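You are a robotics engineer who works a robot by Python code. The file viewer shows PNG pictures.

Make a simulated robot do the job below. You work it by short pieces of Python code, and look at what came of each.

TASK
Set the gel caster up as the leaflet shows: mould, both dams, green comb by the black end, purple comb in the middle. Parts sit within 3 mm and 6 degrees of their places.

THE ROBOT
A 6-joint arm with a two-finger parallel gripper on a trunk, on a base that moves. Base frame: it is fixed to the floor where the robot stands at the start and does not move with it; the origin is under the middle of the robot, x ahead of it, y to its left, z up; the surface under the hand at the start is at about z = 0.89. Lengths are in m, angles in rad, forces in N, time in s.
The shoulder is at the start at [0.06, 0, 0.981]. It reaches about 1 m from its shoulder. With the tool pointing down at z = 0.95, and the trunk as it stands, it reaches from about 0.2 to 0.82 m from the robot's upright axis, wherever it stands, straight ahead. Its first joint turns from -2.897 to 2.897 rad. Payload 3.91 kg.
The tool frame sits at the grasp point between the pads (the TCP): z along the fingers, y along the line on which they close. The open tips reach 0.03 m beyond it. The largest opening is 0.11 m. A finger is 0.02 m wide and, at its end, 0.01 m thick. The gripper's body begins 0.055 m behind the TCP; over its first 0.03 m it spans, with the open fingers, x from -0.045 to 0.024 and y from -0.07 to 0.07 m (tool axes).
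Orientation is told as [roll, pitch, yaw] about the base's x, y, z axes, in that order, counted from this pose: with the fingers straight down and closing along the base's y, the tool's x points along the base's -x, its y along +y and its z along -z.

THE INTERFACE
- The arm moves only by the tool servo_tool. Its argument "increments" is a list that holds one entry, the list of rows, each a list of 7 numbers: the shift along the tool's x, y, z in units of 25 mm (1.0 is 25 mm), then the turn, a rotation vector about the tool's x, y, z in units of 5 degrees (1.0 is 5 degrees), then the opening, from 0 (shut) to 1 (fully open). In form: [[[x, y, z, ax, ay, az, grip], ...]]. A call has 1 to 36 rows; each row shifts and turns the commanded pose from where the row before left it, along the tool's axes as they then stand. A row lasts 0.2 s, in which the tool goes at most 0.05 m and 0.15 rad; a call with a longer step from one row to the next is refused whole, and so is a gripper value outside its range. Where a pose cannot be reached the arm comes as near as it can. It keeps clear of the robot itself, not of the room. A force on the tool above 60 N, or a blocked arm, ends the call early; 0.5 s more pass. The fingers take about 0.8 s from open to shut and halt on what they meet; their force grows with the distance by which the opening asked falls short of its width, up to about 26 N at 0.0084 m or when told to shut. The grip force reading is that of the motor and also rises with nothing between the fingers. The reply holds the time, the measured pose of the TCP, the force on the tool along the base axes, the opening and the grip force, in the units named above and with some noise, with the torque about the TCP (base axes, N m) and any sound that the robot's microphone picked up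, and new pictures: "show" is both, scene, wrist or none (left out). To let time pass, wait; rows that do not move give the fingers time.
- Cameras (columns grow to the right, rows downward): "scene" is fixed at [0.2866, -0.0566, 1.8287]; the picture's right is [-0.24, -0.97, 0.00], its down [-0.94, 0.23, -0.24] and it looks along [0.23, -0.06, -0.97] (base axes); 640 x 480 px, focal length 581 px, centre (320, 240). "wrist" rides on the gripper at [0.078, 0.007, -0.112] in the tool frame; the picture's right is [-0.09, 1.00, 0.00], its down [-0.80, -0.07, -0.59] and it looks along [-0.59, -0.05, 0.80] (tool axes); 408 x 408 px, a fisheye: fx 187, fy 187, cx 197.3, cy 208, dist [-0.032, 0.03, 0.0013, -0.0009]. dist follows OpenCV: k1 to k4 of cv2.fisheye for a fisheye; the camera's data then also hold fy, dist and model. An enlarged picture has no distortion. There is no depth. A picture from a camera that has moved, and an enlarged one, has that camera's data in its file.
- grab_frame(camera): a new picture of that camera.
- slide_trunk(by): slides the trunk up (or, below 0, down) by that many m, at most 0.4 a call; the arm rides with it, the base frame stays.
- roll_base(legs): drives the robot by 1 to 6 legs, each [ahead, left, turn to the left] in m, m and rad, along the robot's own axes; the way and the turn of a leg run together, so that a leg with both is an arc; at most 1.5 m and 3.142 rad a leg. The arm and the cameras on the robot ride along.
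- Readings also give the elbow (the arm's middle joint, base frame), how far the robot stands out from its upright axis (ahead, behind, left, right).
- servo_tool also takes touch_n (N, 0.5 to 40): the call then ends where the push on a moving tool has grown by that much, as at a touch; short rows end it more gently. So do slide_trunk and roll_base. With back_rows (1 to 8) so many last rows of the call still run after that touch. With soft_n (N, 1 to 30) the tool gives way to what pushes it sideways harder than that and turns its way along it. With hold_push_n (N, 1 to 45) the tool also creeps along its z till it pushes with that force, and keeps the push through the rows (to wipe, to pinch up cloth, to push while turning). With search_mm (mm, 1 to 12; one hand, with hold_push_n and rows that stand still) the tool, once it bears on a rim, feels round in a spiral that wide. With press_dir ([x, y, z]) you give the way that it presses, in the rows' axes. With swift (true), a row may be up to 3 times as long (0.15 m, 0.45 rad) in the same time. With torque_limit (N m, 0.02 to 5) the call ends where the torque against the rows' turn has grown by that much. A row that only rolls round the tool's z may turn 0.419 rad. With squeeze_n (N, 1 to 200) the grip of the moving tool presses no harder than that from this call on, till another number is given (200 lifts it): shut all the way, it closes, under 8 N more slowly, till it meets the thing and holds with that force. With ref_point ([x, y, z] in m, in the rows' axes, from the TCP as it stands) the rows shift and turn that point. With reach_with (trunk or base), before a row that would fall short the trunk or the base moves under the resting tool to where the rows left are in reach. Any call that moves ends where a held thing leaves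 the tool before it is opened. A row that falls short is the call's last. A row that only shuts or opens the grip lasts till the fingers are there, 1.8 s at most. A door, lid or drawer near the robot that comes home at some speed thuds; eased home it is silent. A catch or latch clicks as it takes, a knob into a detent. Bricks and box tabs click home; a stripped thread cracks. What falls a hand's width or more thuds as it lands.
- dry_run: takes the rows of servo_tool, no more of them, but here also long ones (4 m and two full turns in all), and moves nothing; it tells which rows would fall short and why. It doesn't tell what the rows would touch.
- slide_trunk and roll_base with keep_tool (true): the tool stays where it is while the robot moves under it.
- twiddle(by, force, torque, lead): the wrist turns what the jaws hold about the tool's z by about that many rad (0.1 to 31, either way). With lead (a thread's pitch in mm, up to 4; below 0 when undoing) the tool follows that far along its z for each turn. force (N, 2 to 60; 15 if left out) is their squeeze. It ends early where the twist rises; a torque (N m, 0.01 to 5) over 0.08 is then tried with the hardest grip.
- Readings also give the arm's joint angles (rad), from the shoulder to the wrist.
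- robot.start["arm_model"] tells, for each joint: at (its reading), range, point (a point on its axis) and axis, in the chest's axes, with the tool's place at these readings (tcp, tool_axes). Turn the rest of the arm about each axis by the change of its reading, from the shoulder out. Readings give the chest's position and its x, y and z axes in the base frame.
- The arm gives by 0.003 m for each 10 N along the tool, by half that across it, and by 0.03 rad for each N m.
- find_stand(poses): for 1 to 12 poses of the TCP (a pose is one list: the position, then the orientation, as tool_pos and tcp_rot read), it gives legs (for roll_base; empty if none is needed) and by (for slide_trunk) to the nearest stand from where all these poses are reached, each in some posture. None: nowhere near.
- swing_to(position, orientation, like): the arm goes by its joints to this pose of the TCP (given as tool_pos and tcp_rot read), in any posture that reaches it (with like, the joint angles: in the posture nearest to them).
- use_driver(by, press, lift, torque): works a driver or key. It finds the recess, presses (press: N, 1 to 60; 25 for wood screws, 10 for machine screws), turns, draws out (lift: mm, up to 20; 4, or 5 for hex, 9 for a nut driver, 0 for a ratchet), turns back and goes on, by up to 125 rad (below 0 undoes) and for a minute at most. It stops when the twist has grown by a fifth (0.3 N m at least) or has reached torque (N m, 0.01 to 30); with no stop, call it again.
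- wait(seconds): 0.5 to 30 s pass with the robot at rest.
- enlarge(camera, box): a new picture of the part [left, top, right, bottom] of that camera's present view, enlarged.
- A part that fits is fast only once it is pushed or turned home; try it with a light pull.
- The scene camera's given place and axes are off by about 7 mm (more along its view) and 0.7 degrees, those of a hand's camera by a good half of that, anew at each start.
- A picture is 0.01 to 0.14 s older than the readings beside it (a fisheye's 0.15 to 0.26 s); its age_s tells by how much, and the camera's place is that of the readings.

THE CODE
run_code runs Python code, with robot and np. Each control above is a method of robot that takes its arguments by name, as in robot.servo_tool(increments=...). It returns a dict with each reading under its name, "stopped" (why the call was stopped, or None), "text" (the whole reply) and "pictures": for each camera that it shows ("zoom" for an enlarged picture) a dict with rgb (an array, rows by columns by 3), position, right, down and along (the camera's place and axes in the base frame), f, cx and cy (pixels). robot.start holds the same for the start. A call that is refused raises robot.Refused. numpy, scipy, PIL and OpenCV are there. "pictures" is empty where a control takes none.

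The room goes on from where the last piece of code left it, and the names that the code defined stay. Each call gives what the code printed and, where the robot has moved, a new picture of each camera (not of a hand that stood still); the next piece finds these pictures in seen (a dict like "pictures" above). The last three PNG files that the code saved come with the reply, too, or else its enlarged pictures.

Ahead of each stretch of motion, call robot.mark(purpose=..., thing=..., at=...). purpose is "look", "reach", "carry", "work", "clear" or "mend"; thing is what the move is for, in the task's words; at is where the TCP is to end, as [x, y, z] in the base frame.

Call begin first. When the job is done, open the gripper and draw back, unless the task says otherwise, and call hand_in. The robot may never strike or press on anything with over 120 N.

Request:
begin()

```text
The code runs in /workdir/runs/start0.
t: 0.0
tool_pos: [0.4665, 0.1807, 1.1875]
tcp_rot: [0.002, -0.001, -0.002]
wrist_force: [-0.4, -0.4, 0.1]
wrist_torque: [0.0, 0.03, -0.01]
grip_width: 0.1097
grasp_force: 0.1
joint angles: [-0.562, 0.291, 0.0, 1.182, 0.0, 1.669, 0.562]
elbow: [0.1257, 0.0401, 1.4066]
trunk travel left (down, up): [-0.396, 0.144]
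robot x, y, heading: [0.0025, -0.0027, 0.002]
stands out: [0.516, 0.28, 0.284, 0.28]
chest position: [0.0011, 0.0004, 0.9813]
chest axes: [[1.0, 0.0, -0.0006], [0.0, 1.0, -0.0006], [0.0006, 0.0006, 1.0]]
at 0 s; pictures: scene, wrist
```

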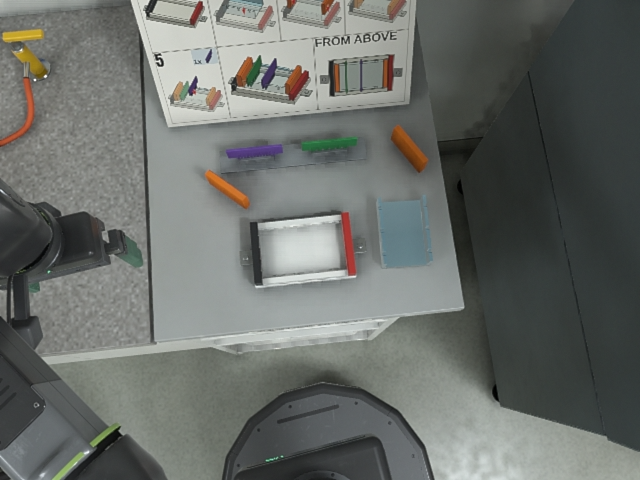

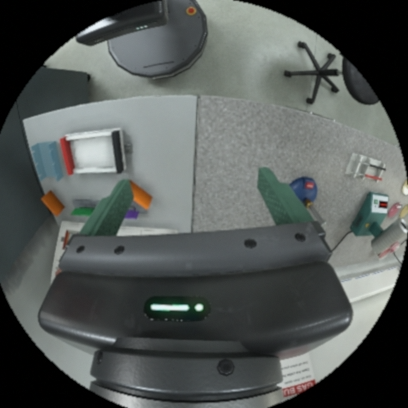

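```python
from PIL import Image
print(robot.start.keys())
for k,v in robot.start.items():
    if k!='pictures': print(k,v)
for c,p in robot.start['pictures'].items():
    print(c,{k:v for k,v in p.items() if k!='rgb'})
def zoom(cam,box,name):
    r=robot.enlarge(camera=cam,box=box)
    p=r['pictures']['zoom']
    Image.fromarray(p['rgb']).save(name)
    return p
z1=zoom('scene',[125,0,425,135],'z1.png')
print({k:v for k,v in z1.items() if k!='rgb'}, z1['rgb'].shape)
z2=zoom('scene',[190,110,450,305],'z2.png')
```

```text
dict_keys(['stopped', 'text', 't', 'tool_pos', 'tcp_rot', 'wrist_force', 'wrist_torque', 'grip_width', 'grasp_force', 'joint angles', 'elbow', 'trunk travel left (down, up)', 'robot x, y, heading', 'stands out', 'chest position', 'chest axes', 'pictures', 'arm_model'])
stopped None
text t: 0.0
tool_pos: [0.4665, 0.1807, 1.1875]
tcp_rot: [0.002, -0.001, -0.002]
wrist_force: [-0.4, -0.4, 0.1]
wrist_torque: [0.0, 0.03, -0.01]
grip_width: 0.1097
grasp_force: 0.1
joint angles: [-0.562, 0.291, 0.0, 1.182, 0.0, 1.669, 0.562]
elbow: [0.1257, 0.0401, 1.4066]
trunk travel left (down, up): [-0.396, 0.144]
robot x, y, heading: [0.0025, -0.0027, 0.002]
stands out: [0.516, 0.28, 0.284, 0.28]
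chest position: [0.0011, 0.0004, 0.9813]
chest axes: [[1.0, 0.0, -0.0006], [0.0, 1.0, -0.0006], [0.0006, 0.0006, 1.0]]
t 0.0
tool_pos [0.4665, 0.1807, 1.1875]
tcp_rot [0.002, -0.001, -0.002]
wrist_force [-0.4, -0.4, 0.1]
wrist_torque [0.0, 0.03, -0.01]
grip_width 0.1097
grasp_force 0.1
joint angles [-0.562, 0.291, 0.0, 1.182, 0.0, 1.669, 0.562]
elbow [0.1257, 0.0401, 1.4066]
trunk travel left (down, up) [-0.396, 0.144]
robot x, y, heading [0.0025, -0.0027, 0.002]
stands out [0.516, 0.28, 0.284, 0.28]
chest position [0.0011, 0.0004, 0.9813]
chest axes [[1.0, 0.0, -0.0006], [0.0, 1.0, -0.0006], [0.0006, 0.0006, 1.0]]
arm_model {'at': [-0.56269, 0.2913, 0.0, 1.18211, 0.0, 1.66836, 0.56269], 'range': [[-2.86234, 2.86234], [-1.46608, 2.05949], [0.0, 0.0], [0.03491, 2.6529], [-2.86234, 2.86234], [-2.00713, 2.00713], [-3.00197, 3.00197]], 'point': [[0.0595, -0.0005, -0.1798], [0.0594, -0.0006, 0.0002], [0.0907, 0.0191, 0.1237], [0.1231, 0.0395, 0.4265], [0.2242, 0.1033, 0.388], [0.465, 0.1782, 0.412], [0.4651, 0.1782, 0.342]], 'axis': [[0.0006, 0.0006, -1.0], [-0.5335, 0.8458, 0.0002], [0.0, 0.0, 0.0], [-0.5335, 0.8458, 0.0002], [0.8417, 0.5309, 0.0981], [-0.5335, 0.8458, 0.0001], [0.0006, 0.0005, -1.0]], 'slides': [False, False, False, False, False, False, False], 'tcp': [0.4651, 0.1783, 0.207], 'tool_axes': [[-1.0, 0.0001, -0.0006], [0.0001, 1.0, 0.0005], [0.0006, 0.0005, -1.0]]}
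scene {'position': array([ 0.2866, -0.0566,  1.8287]), 'right': array([-0.2412, -0.9705,  0.    ]), 'down': array([-0.9424,  0.2343, -0.2386]), 'along': array([ 0.2316, -0.0576, -0.9711]), 'f': 580.6, 'cx': 320.0, 'cy': 240.0, 'age_s': 0.034}
wrist {'position': array([0.3892, 0.1864, 1.2983]), 'right': array([8.750e-02, 9.961e-01, 9.000e-04]), 'down': array([ 0.8022, -0.071 ,  0.5927]), 'along': array([ 0.5905, -0.0511, -0.8054]), 'f': 187.0, 'cx': 197.3, 'cy': 208.0, 'fy': 187.0, 'dist': array([-0.032 ,  0.03  ,  0.0013, -0.0009]), 'model': 'fisheye', 'age_s': 0.179}
{'position': array([ 0.2866, -0.0566,  1.8287]), 'right': array([-0.2412, -0.9705,  0.    ]), 'down': array([-0.9424,  0.2343, -0.2386]), 'along': array([ 0.2316, -0.0576, -0.9711]), 'f': 1238.6, 'cx': 416.0, 'cy': 512.0, 'age_s': 0.034} (480, 640, 3)
at 0 s; pictures: z1.png, z2.png
```

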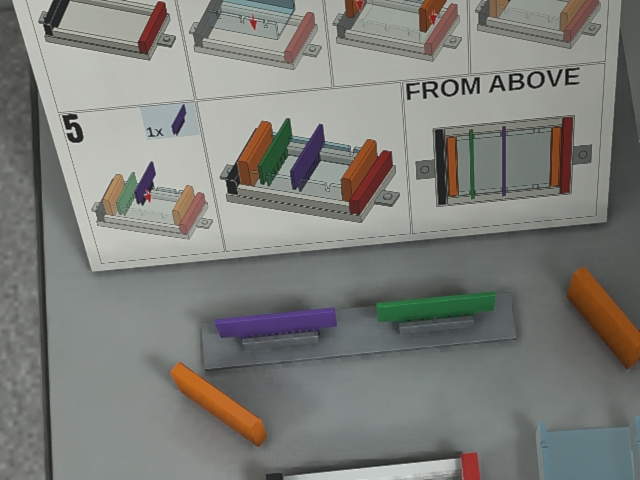

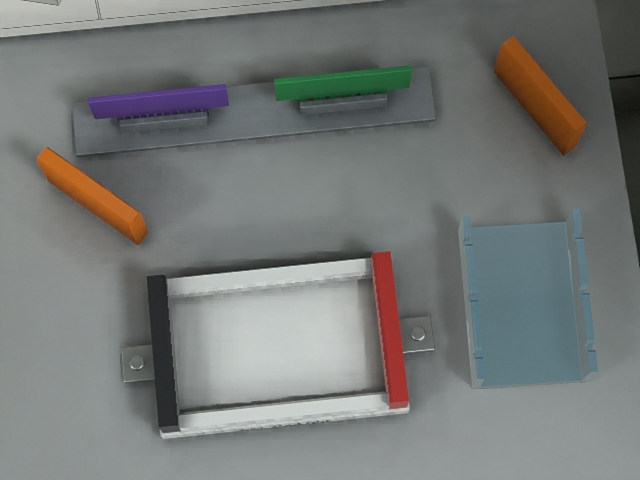

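```python
a=zoom('scene',[215,35,322,115],'z1.png')
b=zoom('scene',[310,30,417,110],'z2.png')
c=zoom('scene',[205,0,345,60],'z3.png')
```

```text
at 0 s; pictures: z1.png, z2.png, z3.png
```

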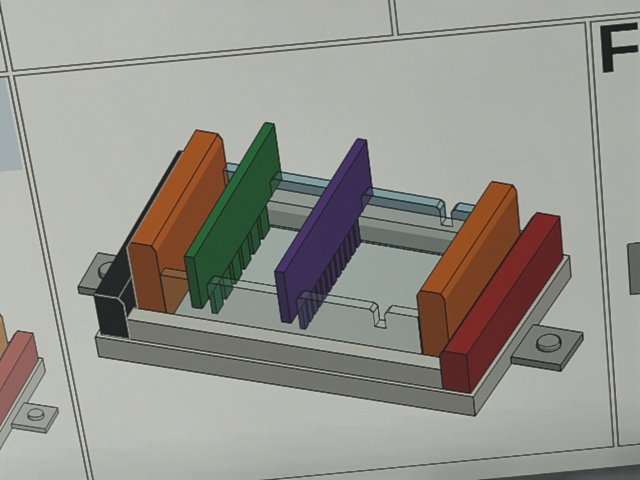

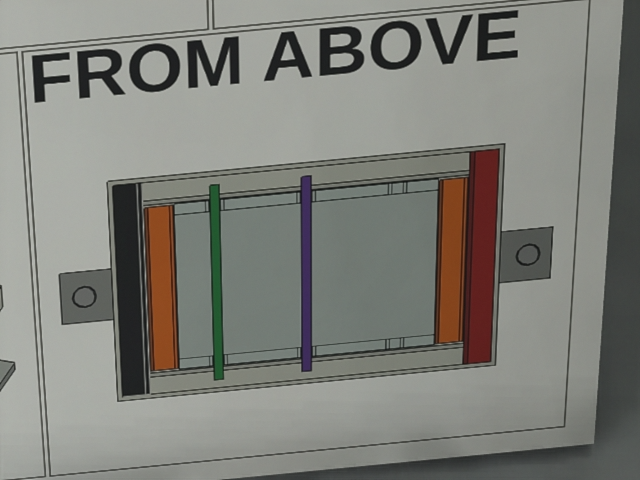

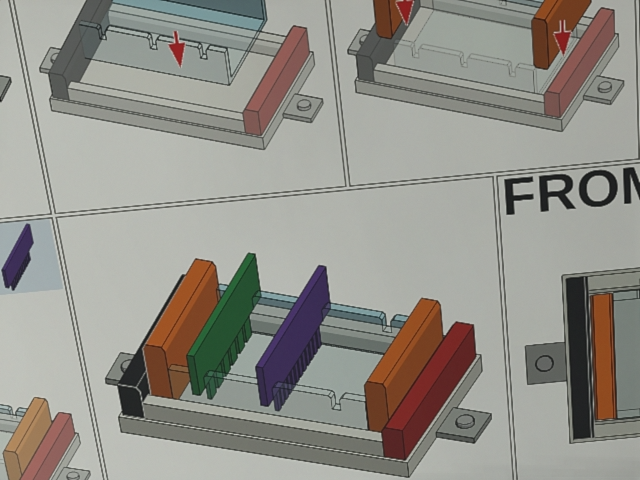

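```python
zm=zoom('scene',[352,192,459,272],'z1.png')
zc=zoom('scene',[235,198,375,303],'z2.png')
zk=zoom('scene',[215,105,375,225],'z3.png')
```

```text
at 0 s; pictures: z1.png, z2.png, z3.png
```

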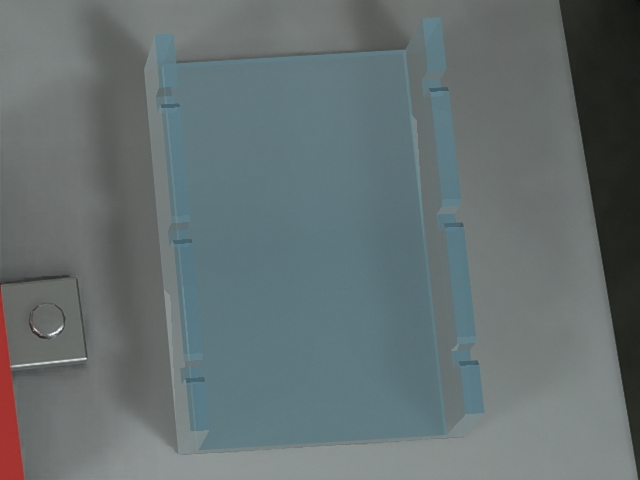

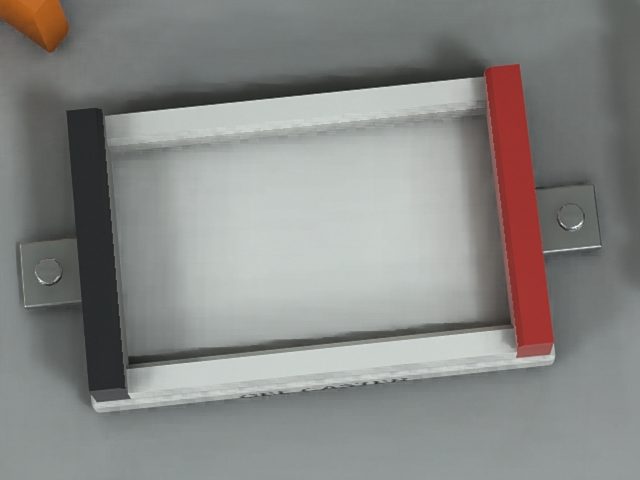

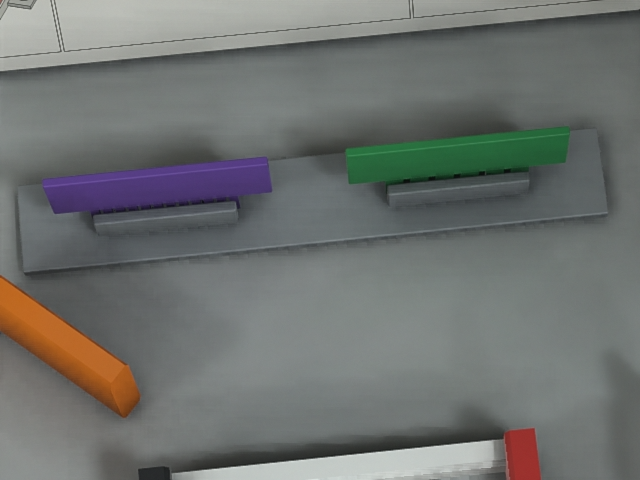

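```python
zd1=zoom('scene',[188,158,268,218],'z1.png')
zd2=zoom('scene',[368,118,448,178],'z2.png')
zw=zoom('wrist',[20,105,170,255],'z3.png')
print({k:v for k,v in zw.items() if k!='rgb'}, zw['rgb'].shape)
```

```text
{'position': array([0.3892, 0.1864, 1.2983]), 'right': array([8.750e-02, 9.961e-01, 9.000e-04]), 'down': array([ 0.8022, -0.071 ,  0.5927]), 'along': array([ 0.5905, -0.0511, -0.8054]), 'f': 269.4, 'cx': 447.7, 'cy': 282.1, 'age_s': 0.179} (408, 408, 3)
at 0 s; pictures: z1.png, z2.png, z3.png
```

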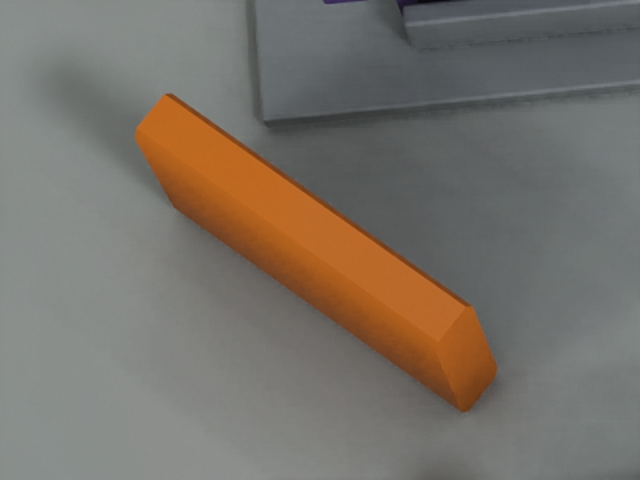

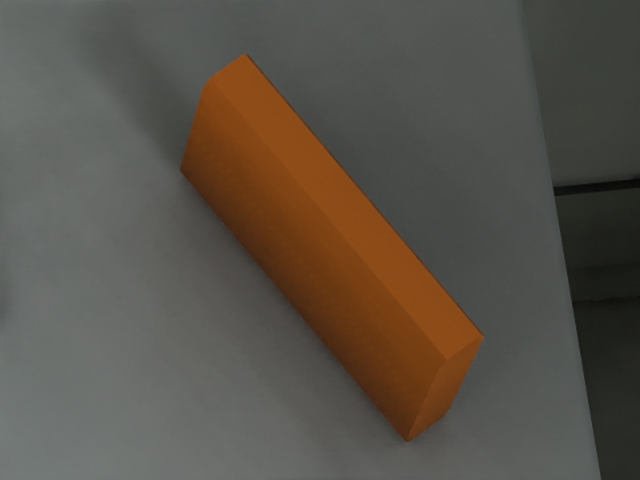

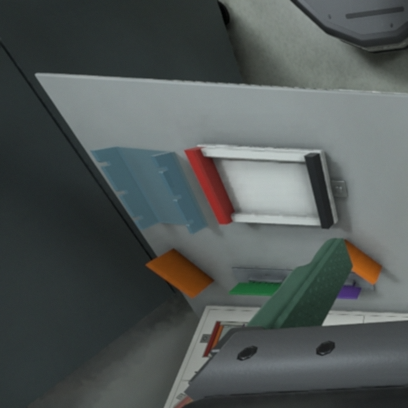

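```python
import cv2
from scipy.spatial.transform import Rotation as Rot
np.set_printoptions(precision=4,suppress=True)
def ray(p,u,v):
    if p.get('model')=='fisheye':
        K=np.array([[p['f'],0,p['cx']],[0,p['fy'],p['cy']],[0,0,1]])
        x,y=cv2.fisheye.undistortPoints(np.array([[[u,v]]],float),K,np.array(p['dist']))[0,0]
    else:
        x=(u-p['cx'])/p['f']; y=(v-p['cy'])/p['f']
    d=np.array(p['along'])+x*np.array(p['right'])+y*np.array(p['down'])
    return np.array(p['position']),d/np.linalg.norm(d)
def atz(p,u,v,z):
    o,d=ray(p,u,v); return o+d*(z-o[2])/d[2]
def proj(p,X):
    X=np.atleast_2d(X)-p['position']
    c=np.stack([X@p['right'],X@p['down'],X@p['along']],1)
    if p.get('model')=='fisheye':
        r=np.hypot(c[:,0],c[:,1]); th=np.arctan2(r,c[:,2]); k=p['dist']
        td=th*(1+k[0]*th**2+k[1]*th**4+k[2]*th**6+k[3]*th**8)
        return np.stack([p['cx']+p['f']*td*c[:,0]/r,p['cy']+p['fy']*td*c[:,1]/r],1)
    return np.stack([p['cx']+p['f']*c[:,0]/c[:,2],p['cy']+p['f']*c[:,1]/c[:,2]],1)
def tri(obs):
    A=np.zeros((3,3));b=np.zeros(3);R=[]
    for p,u,v in obs:
        o,d=ray(p,u,v);M=np.eye(3)-np.outer(d,d);A+=M;b+=M@o;R.append((o,M))
    X=np.linalg.solve(A,b)
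    return X,[np.linalg.norm(M@(X-o)) for o,M in R]
w1=zoom('wrist',[25,125,93,193],'z1.png')
w2=zoom('wrist',[80,115,148,183],'z2.png')
w3=zoom('wrist',[30,170,160,300],'z3.png')
for n,p,pts,z in [('caster top',zc,[(67,110),(101,108),(126,387),(89,391),(485,67),(520,64),(554,343),(517,346)],0.92),
 ('tabs',zc,[(18,243),(23,307),(595,184),(601,247),(48,270),(571,216)],0.892),
 ('mould top',zm,[(155,35),(174,34),(422,18),(441,17),(484,413),(465,414),(189,430),(208,430)],0.92),
 ('mould bot',zm,[(145,66),(177,454),(462,436)],0.89),
 ('dam1 top',zd1,[(137,130),(168,93),(472,306),(438,342)],0.935),('dam1 bot',zd1,[(175,207),(465,412),(497,372)],0.89),
 ('dam2 top',zd2,[(208,81),(247,54),(484,336),(445,361)],0.935),('dam2 bot',zd2,[(180,169),(408,442),(447,413)],0.89),
 ]:
    print(n)
    for q in pts: print(q,atz(p,*q,z))
```

```text
caster top
(67, 110) [ 0.56   -0.0069  0.92  ]
(101, 108) [ 0.5578 -0.0187  0.92  ]
(126, 387) [ 0.4578 -0.0055  0.92  ]
(89, 391) [0.4595 0.0073 0.92  ]
(485, 67) [ 0.5396 -0.1549  0.92  ]
(520, 64) [ 0.5376 -0.1673  0.92  ]
(554, 343) [ 0.437  -0.1533  0.92  ]
(517, 346) [ 0.4391 -0.1405  0.92  ]
tabs
(18, 243) [0.5239 0.0225 0.892 ]
(23, 307) [0.5004 0.0257 0.892 ]
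(595, 184) [ 0.4948 -0.1857  0.892 ]
(601, 247) [ 0.4716 -0.1818  0.892 ]
(48, 270) [0.5115 0.0141 0.892 ]
(571, 216) [ 0.4853 -0.1742  0.892 ]
mould top
(155, 35) [ 0.5497 -0.22    0.92  ]
(174, 34) [ 0.5488 -0.2251  0.92  ]
(422, 18) [ 0.5368 -0.2925  0.92  ]
(441, 17) [ 0.5358 -0.2976  0.92  ]
(484, 413) [ 0.4264 -0.2773  0.92  ]
(465, 414) [ 0.4274 -0.2723  0.92  ]
(189, 430) [ 0.441  -0.1996  0.92  ]
(208, 430) [ 0.4397 -0.2045  0.92  ]
mould bot
(145, 66) [ 0.5502 -0.2202  0.89  ]
(177, 454) [ 0.4404 -0.1993  0.89  ]
(462, 436) [ 0.4263 -0.2768  0.89  ]
dam1 top
(137, 130) [0.652  0.0455 0.935 ]
(168, 93) [0.6584 0.0378 0.935 ]
(472, 306) [ 0.5988 -0.0127  0.935 ]
(438, 342) [ 0.593  -0.0045  0.935 ]
dam1 bot
(175, 207) [0.6514 0.0462 0.89  ]
(465, 412) [ 0.5919 -0.0041  0.89  ]
(497, 372) [ 0.5989 -0.0126  0.89  ]
dam2 top
(208, 81) [ 0.6561 -0.2753  0.935 ]
(247, 54) [ 0.66   -0.2849  0.935 ]
(484, 336) [ 0.588 -0.315  0.935]
(445, 361) [ 0.5847 -0.3057  0.935 ]
dam2 bot
(180, 169) [ 0.6562 -0.2749  0.89  ]
(408, 442) [ 0.5838 -0.3053  0.89  ]
(447, 413) [ 0.5882 -0.3153  0.89  ]
at 0 s; pictures: z1.png, z2.png, z3.png
```

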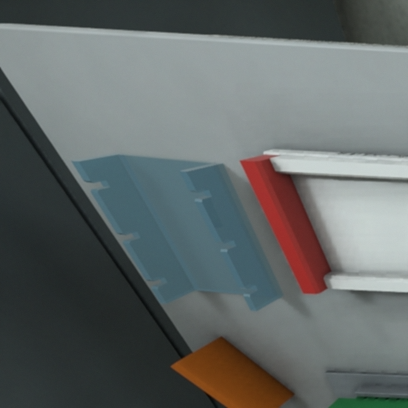

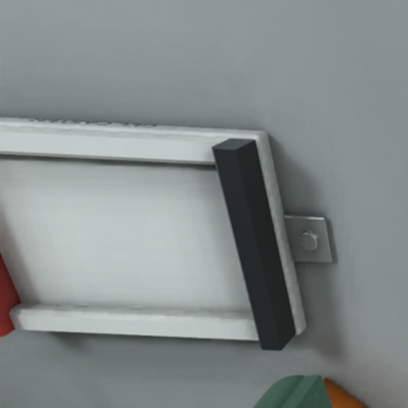

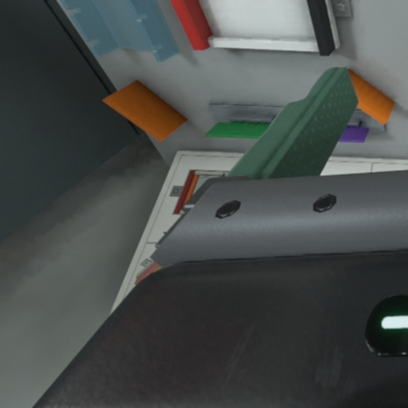

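```python
for n,o in {
 'blk near inner':[(zc,126,387),(w2,212,147)],
 'blk near outer':[(zc,89,391),(w2,234,150)],
 'blk far outer':[(zc,67,110),(w2,281,350)],
 'blk far inner':[(zc,101,108),(w2,261,349)],
 'tab near':[(zc,23,307),(w2,325,217)],
 'tab far':[(zc,18,243),(w2,332,262)],
 'red near outer':[(zc,554,343),(w1,240,160)],
 'red far outer':[(zc,520,64),(w1,303,293)],
 'mould near right top':[(zm,484,413),(w1,73,161)],
 'mould far right top':[(zm,441,17),(w1,161,304)],
 'mould near left bot':[(zm,177,454),(w1,224,164)],
 'mould far left bot':[(zm,145,66),(w1,282,297)],
 'dam2 near bot':[(zd2,408,442),(w1,221,336)],
 'dam2 far bot':[(zd2,180,169),(w1,294,398)],
 'dam2 near top':[(zd2,484,336),(w1,171,366)],
}.items():
    print(n,*tri(o))
print(robot.servo_tool.__doc__)
print([a for a in dir(robot) if not a.startswith('_')])
```

```text
blk near inner [ 0.4523 -0.0053  0.9219] [np.float64(0.00502966770812089), np.float64(0.005029667708120813)]
blk near outer [0.4533 0.007  0.9271] [np.float64(0.004735126804479529), np.float64(0.004735126804479639)]
blk far outer [ 0.5546 -0.008   0.9218] [np.float64(0.004732520813160771), np.float64(0.004732520813160843)]
blk far inner [ 0.5533 -0.0197  0.9202] [np.float64(0.004317167058697151), np.float64(0.004317167058697229)]
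tab near [0.4955 0.0255 0.8912] [np.float64(0.004970292355556042), np.float64(0.004970292355556073)]
tab far [0.5192 0.022  0.8911] [np.float64(0.004815845018120347), np.float64(0.00481584501812048)]
red near outer [ 0.4315 -0.1523  0.9244] [np.float64(0.004671949457523469), np.float64(0.004671949457523336)]
red far outer [ 0.5317 -0.1672  0.9239] [np.float64(0.004755827292078758), np.float64(0.004755827292078877)]
mould near right top [ 0.422 -0.277  0.919] [np.float64(0.0045059549427857925), np.float64(0.004505954942785861)]
mould far right top [ 0.5316 -0.2978  0.9197] [np.float64(0.004186717841410448), np.float64(0.004186717841410359)]
mould near left bot [ 0.4363 -0.1991  0.8883] [np.float64(0.004251231249554473), np.float64(0.004251231249554389)]
mould far left bot [ 0.5457 -0.2205  0.8901] [np.float64(0.0043633700796100305), np.float64(0.004363370079609996)]
dam2 near bot [ 0.5799 -0.3062  0.8879] [np.float64(0.004403709059297008), np.float64(0.004403709059296848)]
dam2 far bot [ 0.6522 -0.2748  0.8926] [np.float64(0.0028511867753405968), np.float64(0.002851186775340558)]
dam2 near top [ 0.5835 -0.3154  0.9348] [np.float64(0.004392139570352148), np.float64(0.004392139570352189)]
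None
['Refused', 'start']
at 0 s; pictures: none, as the robot has not moved
```

```python
R0=np.diag([-1.,1,-1])
def RR(rpy): return Rot.from_euler('xyz',rpy).as_matrix()@R0
def Ry_(deg): return RR([0,0,np.radians(deg)])
r=robot.grab_frame(camera='wrist'); print(r['text']); print({k:v for k,v in r['pictures']['wrist'].items() if k!='rgb'})
r=robot.grab_frame(camera='wrist'); print({k:v for k,v in r['pictures']['wrist'].items() if k!='rgb'})
poses=[[0.485,-0.25,0.935,0,0,-0.18],[0.495,-0.08,0.945,0,0,-1.71],[0.495,-0.08,0.945,0,0,1.43],[0.62,0.017,0.95,0,0,0.7],[0.618,-0.295,0.95,0,0,0.39],[0.66,-0.04,0.95,0,0,1.43],[0.65,-0.17,0.95,0,0,-1.71]]
print(robot.find_stand(poses=poses)['text'])
a=zoom('scene',[222,48,262,98],'z1.png')
b=zoom('scene',[275,58,322,108],'z2.png')
c=zoom('scene',[270,0,350,40],'z3.png')
```

```text
taken
{'position': array([0.3892, 0.1864, 1.2983]), 'right': array([0.0875, 0.9961, 0.0009]), 'down': array([ 0.8022, -0.071 ,  0.5927]), 'along': array([ 0.5905, -0.0511, -0.8054]), 'f': 187.0, 'cx': 197.3, 'cy': 208.0, 'fy': 187.0, 'dist': array([-0.032 ,  0.03  ,  0.0013, -0.0009]), 'model': 'fisheye', 'age_s': 0.179}
{'position': array([0.3892, 0.1864, 1.2983]), 'right': array([0.0875, 0.9961, 0.0009]), 'down': array([ 0.8022, -0.071 ,  0.5927]), 'along': array([ 0.5905, -0.0511, -0.8054]), 'f': 187.0, 'cx': 197.3, 'cy': 208.0, 'fy': 187.0, 'dist': array([-0.032 ,  0.03  ,  0.0013, -0.0009]), 'model': 'fisheye', 'age_s': 0.179}
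legs: []
by: 0.1
at 0 s; pictures: scene, wrist, z1.png, z2.png, z3.png
```

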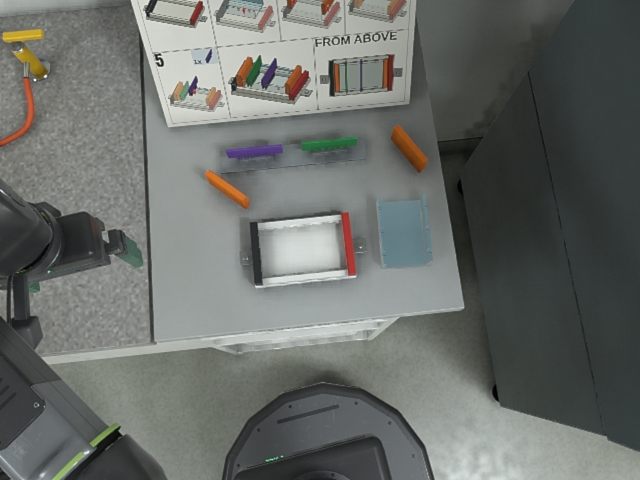

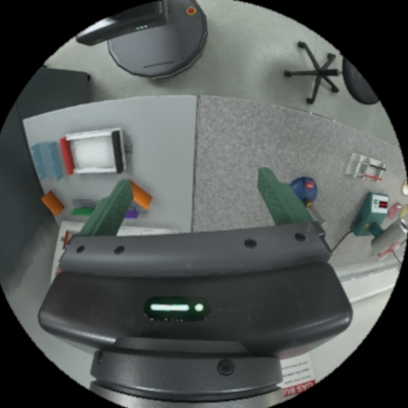

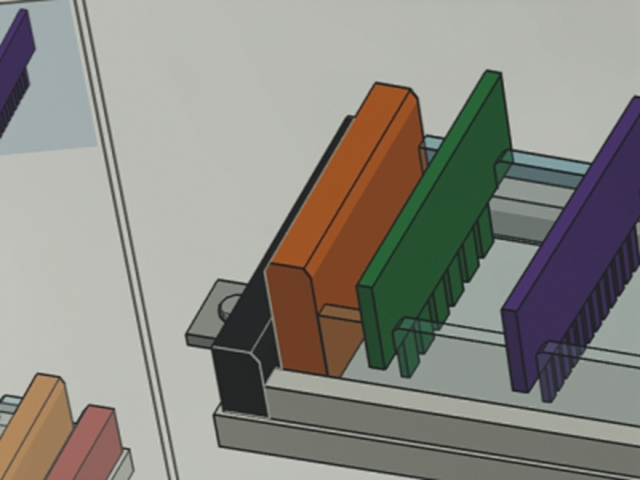

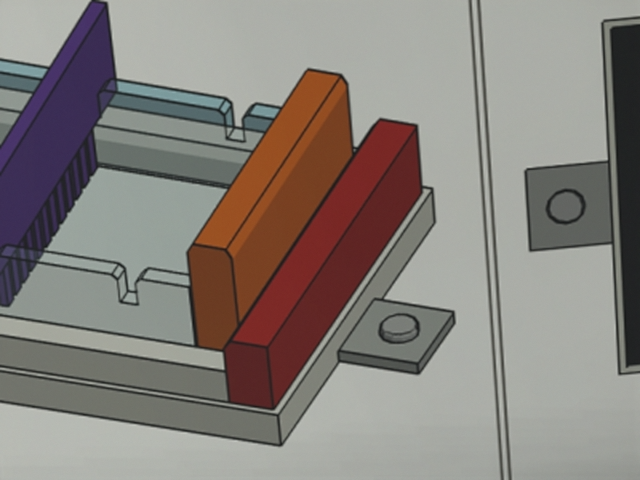

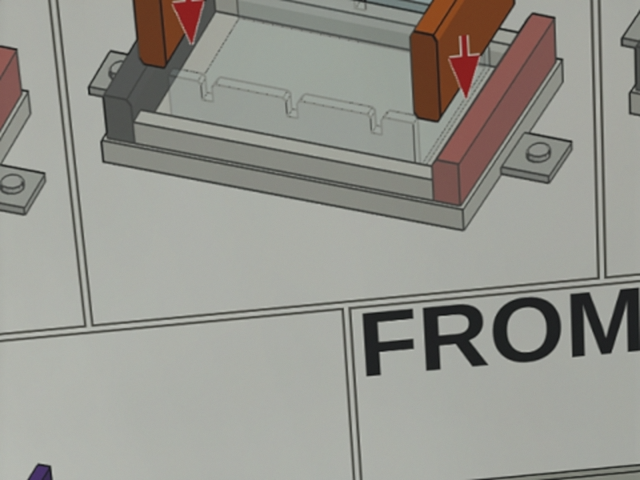

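```python
for p in poses:
    print(p, robot.find_stand(poses=[p])['text'].replace('\n',' '))
class S: pass
st=S(); st.p=np.array(robot.start['tool_pos']); st.R=RR(robot.start['tcp_rot']); st.g=1.0; st.last=robot.start
def rows_from(poses,p0=None,Rr=None):
    p=st.p.copy() if p0 is None else p0.copy(); R=st.R.copy() if Rr is None else Rr.copy(); rows=[]
    for q,Q,g in poses:
        d=R.T@(np.array(q)-p)/0.025; w=Rot.from_matrix(R.T@Q).as_rotvec()/np.radians(5)
        rows.append([*map(float,d),*map(float,w),float(np.clip(g,0,1))]); p=np.array(q);R=Q
    return rows
for p in poses:
    print(p, robot.dry_run(increments=[rows_from([(p[:3],RR(p[3:]),1)])])['text'])
```

```text
[0.485, -0.25, 0.935, 0, 0, -0.18] legs: [] by: 0.0
[0.495, -0.08, 0.945, 0, 0, -1.71] legs: [] by: 0.0
[0.495, -0.08, 0.945, 0, 0, 1.43] legs: [] by: 0.0
[0.62, 0.017, 0.95, 0, 0, 0.7] legs: [] by: 0.0
[0.618, -0.295, 0.95, 0, 0, 0.39] legs: [] by: 0.1
[0.66, -0.04, 0.95, 0, 0, 1.43] legs: [] by: 0.0
[0.65, -0.17, 0.95, 0, 0, -1.71] legs: [] by: 0.0
[0.485, -0.25, 0.935, 0, 0, -0.18] every row is in reach
[0.495, -0.08, 0.945, 0, 0, -1.71] every row is in reach
[0.495, -0.08, 0.945, 0, 0, 1.43] every row is in reach
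[0.62, 0.017, 0.95, 0, 0, 0.7] every row is in reach
[0.618, -0.295, 0.95, 0, 0, 0.39] every row is in reach
[0.66, -0.04, 0.95, 0, 0, 1.43] every row is in reach
[0.65, -0.17, 0.95, 0, 0, -1.71] every row is in reach
at 0 s; pictures: scene, wrist
```

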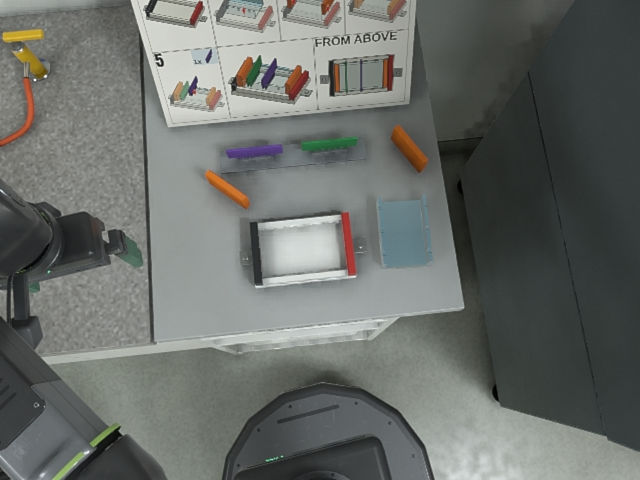

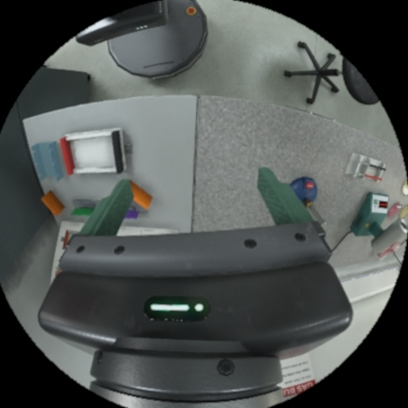

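```python
import time
def zget(cam,box): return robot.enlarge(camera=cam,box=[int(b) for b in box])['pictures']['zoom']
t=time.time()
S0={}
for n,(u,v) in {'blk':(262,253),'red':(345,246),'mould':(405,232),'dam1':(228,188),'dam2':(409,148),'pur':(255,155),'grn':(330,148)}.items():
    S0[n]=zget('scene',[u-54,v-40,u+54,v+41])
print(time.time()-t)
W0={}
for n,(u,v) in {'blk':(118,150),'red':(68,153),'mould':(48,162),'dam2':(55,203),'dam1':(138,200)}.items():
    W0[n]=zget('wrist',[u-34,v-34,u+34,v+34])
print(time.time()-t)
Image.fromarray(S0['blk']['rgb']).resize((1280,960),Image.BICUBIC).save('z1.png')
Image.fromarray(S0['red']['rgb']).resize((1280,960),Image.BICUBIC).save('z2.png')
```

```text
2.1176698207855225
3.457331895828247
at 0 s; pictures: z1.png, z2.png
```

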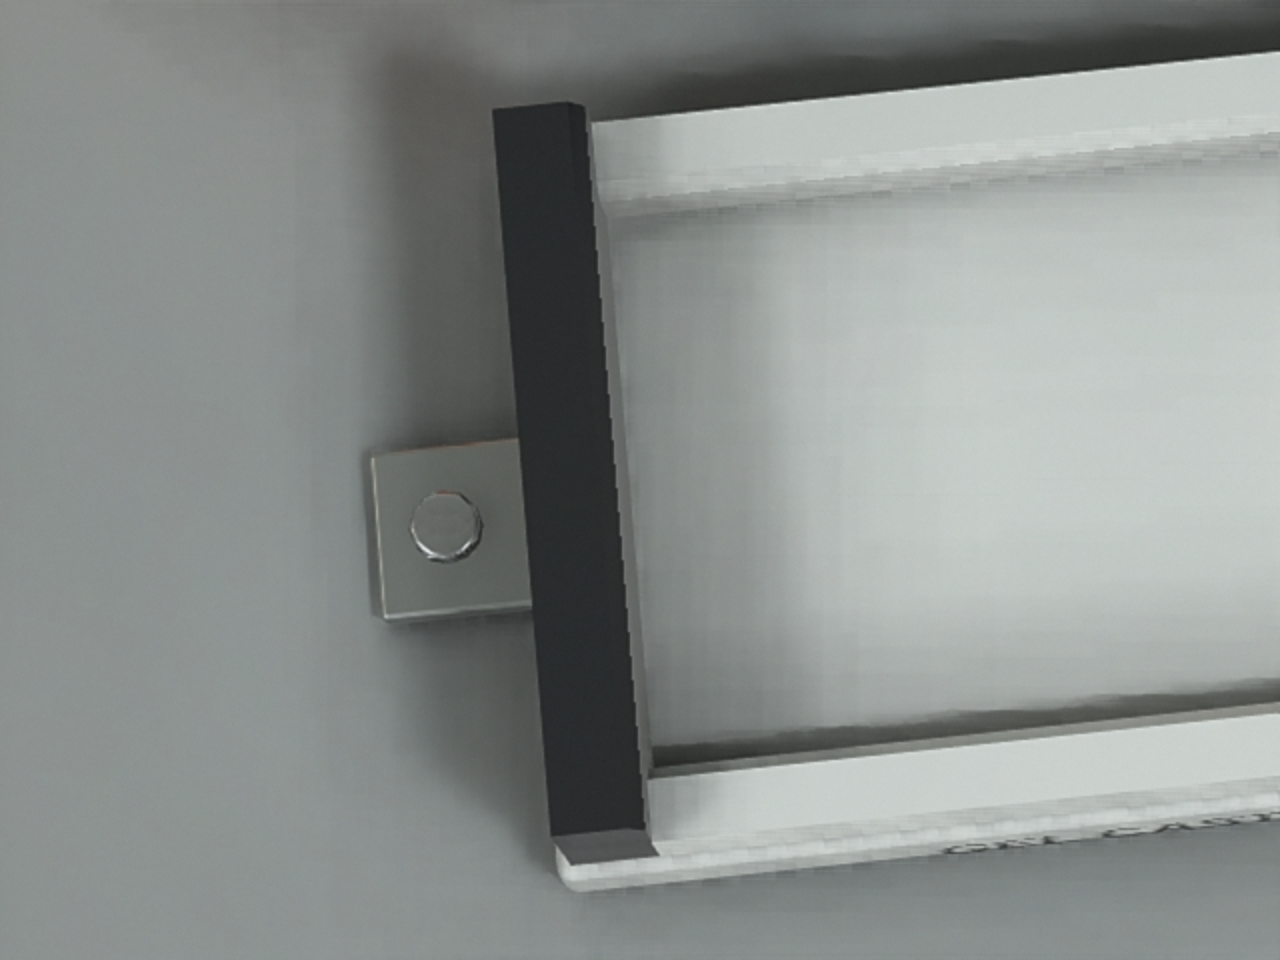

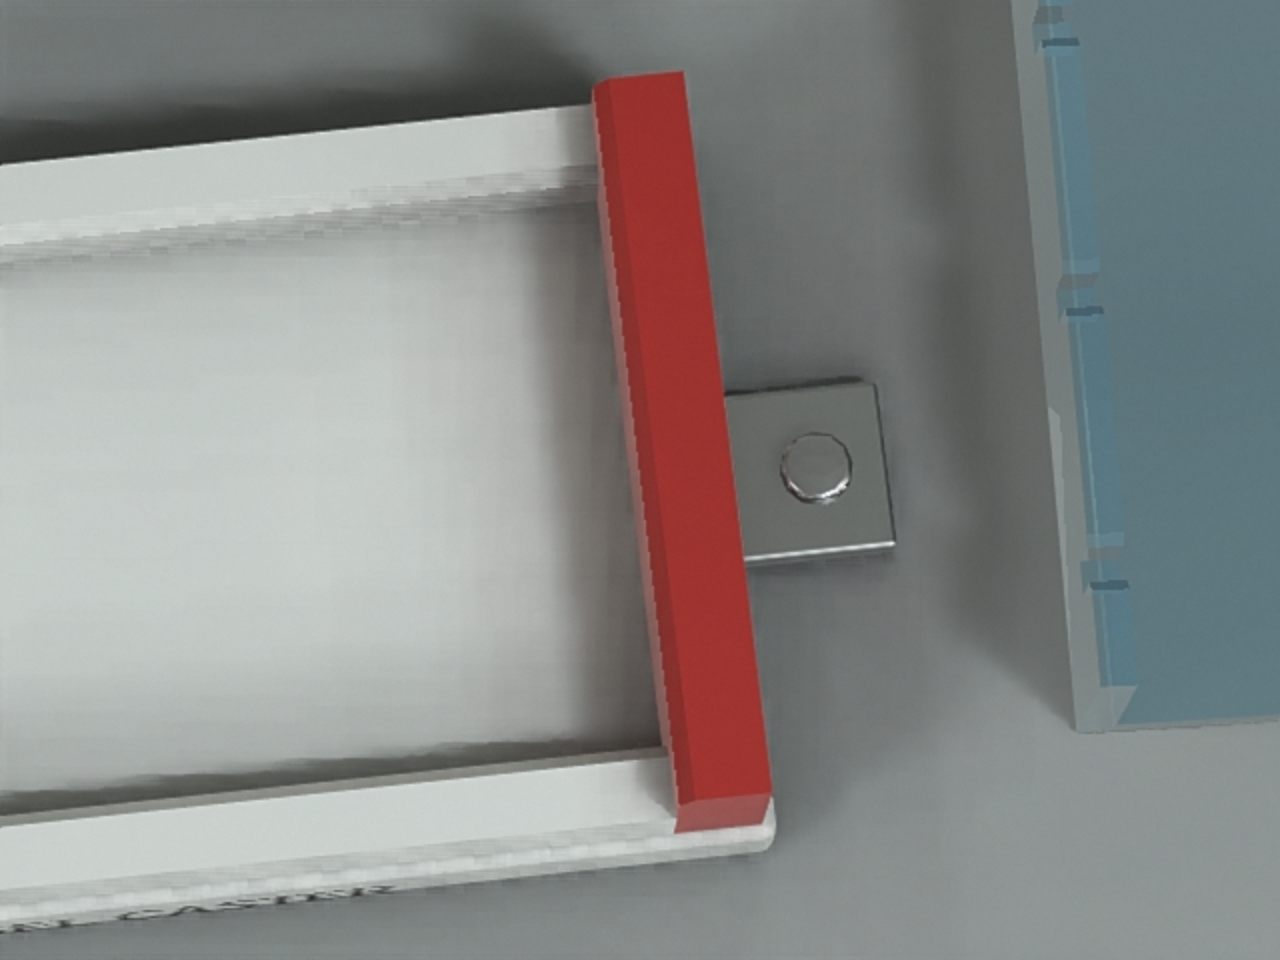

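```python
from scipy.interpolate import CubicSpline, PchipInterpolator
def plan(target,R1=None,g=None,via=(),v=0.16,w=0.55,minrows=3,gspan=(0,1),rspan=(0,1)):
    R1=st.R if R1 is None else R1; g=st.g if g is None else g
    P=np.array([st.p,*via,target],float)
    s=np.r_[0,np.cumsum(np.linalg.norm(np.diff(P,axis=0),axis=1)+1e-9)]
    L=s[-1]; f=PchipInterpolator(s/L,P,axis=0)
    rv=Rot.from_matrix(st.R.T@R1).as_rotvec()
    n=max(minrows,int(np.ceil(L/v/0.2)),int(np.ceil(np.linalg.norm(rv)/w/0.2)))
    while True:
        out=[]
        for i in range(1,n+1):
            t=i/n; u=0.5*t+0.5*(3*t*t-2*t**3)
            a=np.clip((u-rspan[0])/(rspan[1]-rspan[0]),0,1); b=np.clip((u-gspan[0])/(gspan[1]-gspan[0]),0,1)
            out.append((f(u),st.R@Rot.from_rotvec(rv*a).as_matrix(),st.g+(g-st.g)*b))
        rows=np.array(rows_from(out))
        if np.linalg.norm(rows[:,:3],axis=1).max()*0.025<0.048 and np.linalg.norm(rows[:,3:6],axis=1).max()*np.radians(5)<0.146: return out
        n+=1
LOG=[]
def run(poses,quiet=False,**kw):
    r=robot.servo_tool(increments=[rows_from(poses)],**kw)
    st.p,st.R,st.g=np.array(poses[-1][0]),poses[-1][1],poses[-1][2]; st.last=r
    mp=np.array(r['tool_pos']); LOG.append((st.p.copy(),st.R.copy(),r))
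    if not quiet:
        print('t',r['t'],'stop',r['stopped'],'pos',mp,'err mm',(mp-st.p)*1000,'rpy deg',np.degrees(r['tcp_rot']).round(2),'F',r['wrist_force'],'T',r['wrist_torque'],'w',r['grip_width'],'gf',r['grasp_force'])
        for l in r['text'].split('\n'):
            if 'sound' in l or 'mean' in l or 'heard' in l: print('  ',l)
    if r['stopped']:
        print(r['text']); st.p=mp
    return r
def go(target,R1=None,g=None,via=(),v=0.16,w=0.55,minrows=3,gspan=(0,1),rspan=(0,1),hold=0,**kw):
    ps=plan(target,R1,g,via,v,w,minrows,gspan,rspan); ps+= [ps[-1]]*hold
    return run(ps,**kw)
robot.mark(purpose='reach',thing='mould',at=[0.482,-0.249,0.937])
r=go([0.478,-0.085,1.06],Ry_(-6.5))
print(r['text'])
```

```text
t 3.0 stop None pos [ 0.4765 -0.0889  1.0603] err mm [-1.5 -3.9  0.3] rpy deg [ 0.    0.   -6.42] F [-0.6, -0.4, 0.9] T [-0.04, -0.03, 0.01] w 0.1097 gf 0.1
t: 3.0
tool_pos: [0.4765, -0.0889, 1.0603]
tcp_rot: [0.0, 0.0, -0.112]
wrist_force: [-0.6, -0.4, 0.9]
wrist_torque: [-0.04, -0.03, 0.01]
grip_width: 0.1097
grasp_force: 0.1
joint angles: [0.058, 0.314, 0.0, 1.513, 0.0, 1.314, 0.054]
elbow: [0.144, -0.0066, 1.4035]
joints allow a turn about the tool's z of: [2.793, -2.967]
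trunk travel left (down, up): [-0.396, 0.144]
robot x, y, heading: [0.0025, -0.0027, 0.002]
stands out: [0.524, 0.28, 0.28, 0.28]
chest position: [0.001, -0.0007, 0.9804]
chest axes: [[1.0, 0.0, -0.0007], [0.0, 1.0, 0.0002], [0.0007, -0.0002, 1.0]]
at 3 s; pictures: scene, wrist
```

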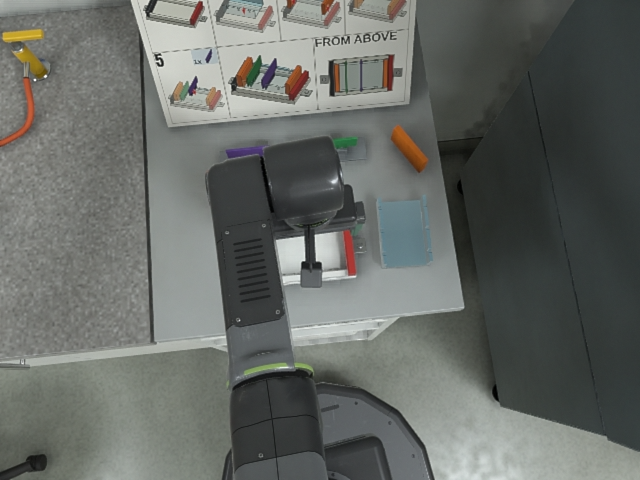

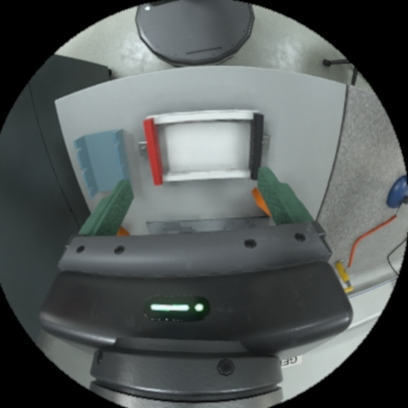

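```python
st.p=np.array(r['tool_pos'])
F1=robot.grab_frame(camera='wrist')['pictures']['wrist']
print({k:v for k,v in F1.items() if k!='rgb'}); print({k:v for k,v in seen['wrist'].items() if k!='rgb'})
W1={}
for n,(u,v) in {'blk':(250,146),'red':(160,150),'mould':(102,162)}.items():
    W1[n]=zget('wrist',[u-42,v-42,u+42,v+42])
def show(p,name,s=2.5,gam=1.0):
    im=(255*(p['rgb']/255.)**gam).astype(np.uint8)
    h,w=im.shape[:2]; Image.fromarray(im).resize((int(w*s),int(h*s)),Image.BICUBIC).save(name)
for i,n in enumerate(W1): show(W1[n],f'z{i+1}.png'); print(W1[n]['position'],W1[n]['f'])
T1=r
```

```text
{'position': array([ 0.4001, -0.0727,  1.1718]), 'right': array([ 0.1974,  0.9803, -0.0005]), 'down': array([ 0.7884, -0.1585,  0.5944]), 'along': array([ 0.5826, -0.1177, -0.8042]), 'f': 187.0, 'cx': 197.3, 'cy': 208.0, 'fy': 187.0, 'dist': array([-0.032 ,  0.03  ,  0.0013, -0.0009]), 'model': 'fisheye', 'age_s': 0.203}
{'position': array([ 0.4001, -0.0727,  1.1718]), 'right': array([ 0.1974,  0.9803, -0.0005]), 'down': array([ 0.7884, -0.1585,  0.5944]), 'along': array([ 0.5826, -0.1177, -0.8042]), 'f': 187.0, 'cx': 197.3, 'cy': 208.0, 'fy': 187.0, 'dist': array([-0.032 ,  0.03  ,  0.0013, -0.0009]), 'model': 'fisheye', 'age_s': 0.203}
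[ 0.4001 -0.0727  1.1718] 687.9
[ 0.4001 -0.0727  1.1718] 730.9
[ 0.4001 -0.0727  1.1718] 566.4
at 3 s; pictures: z1.png, z2.png, z3.png
```

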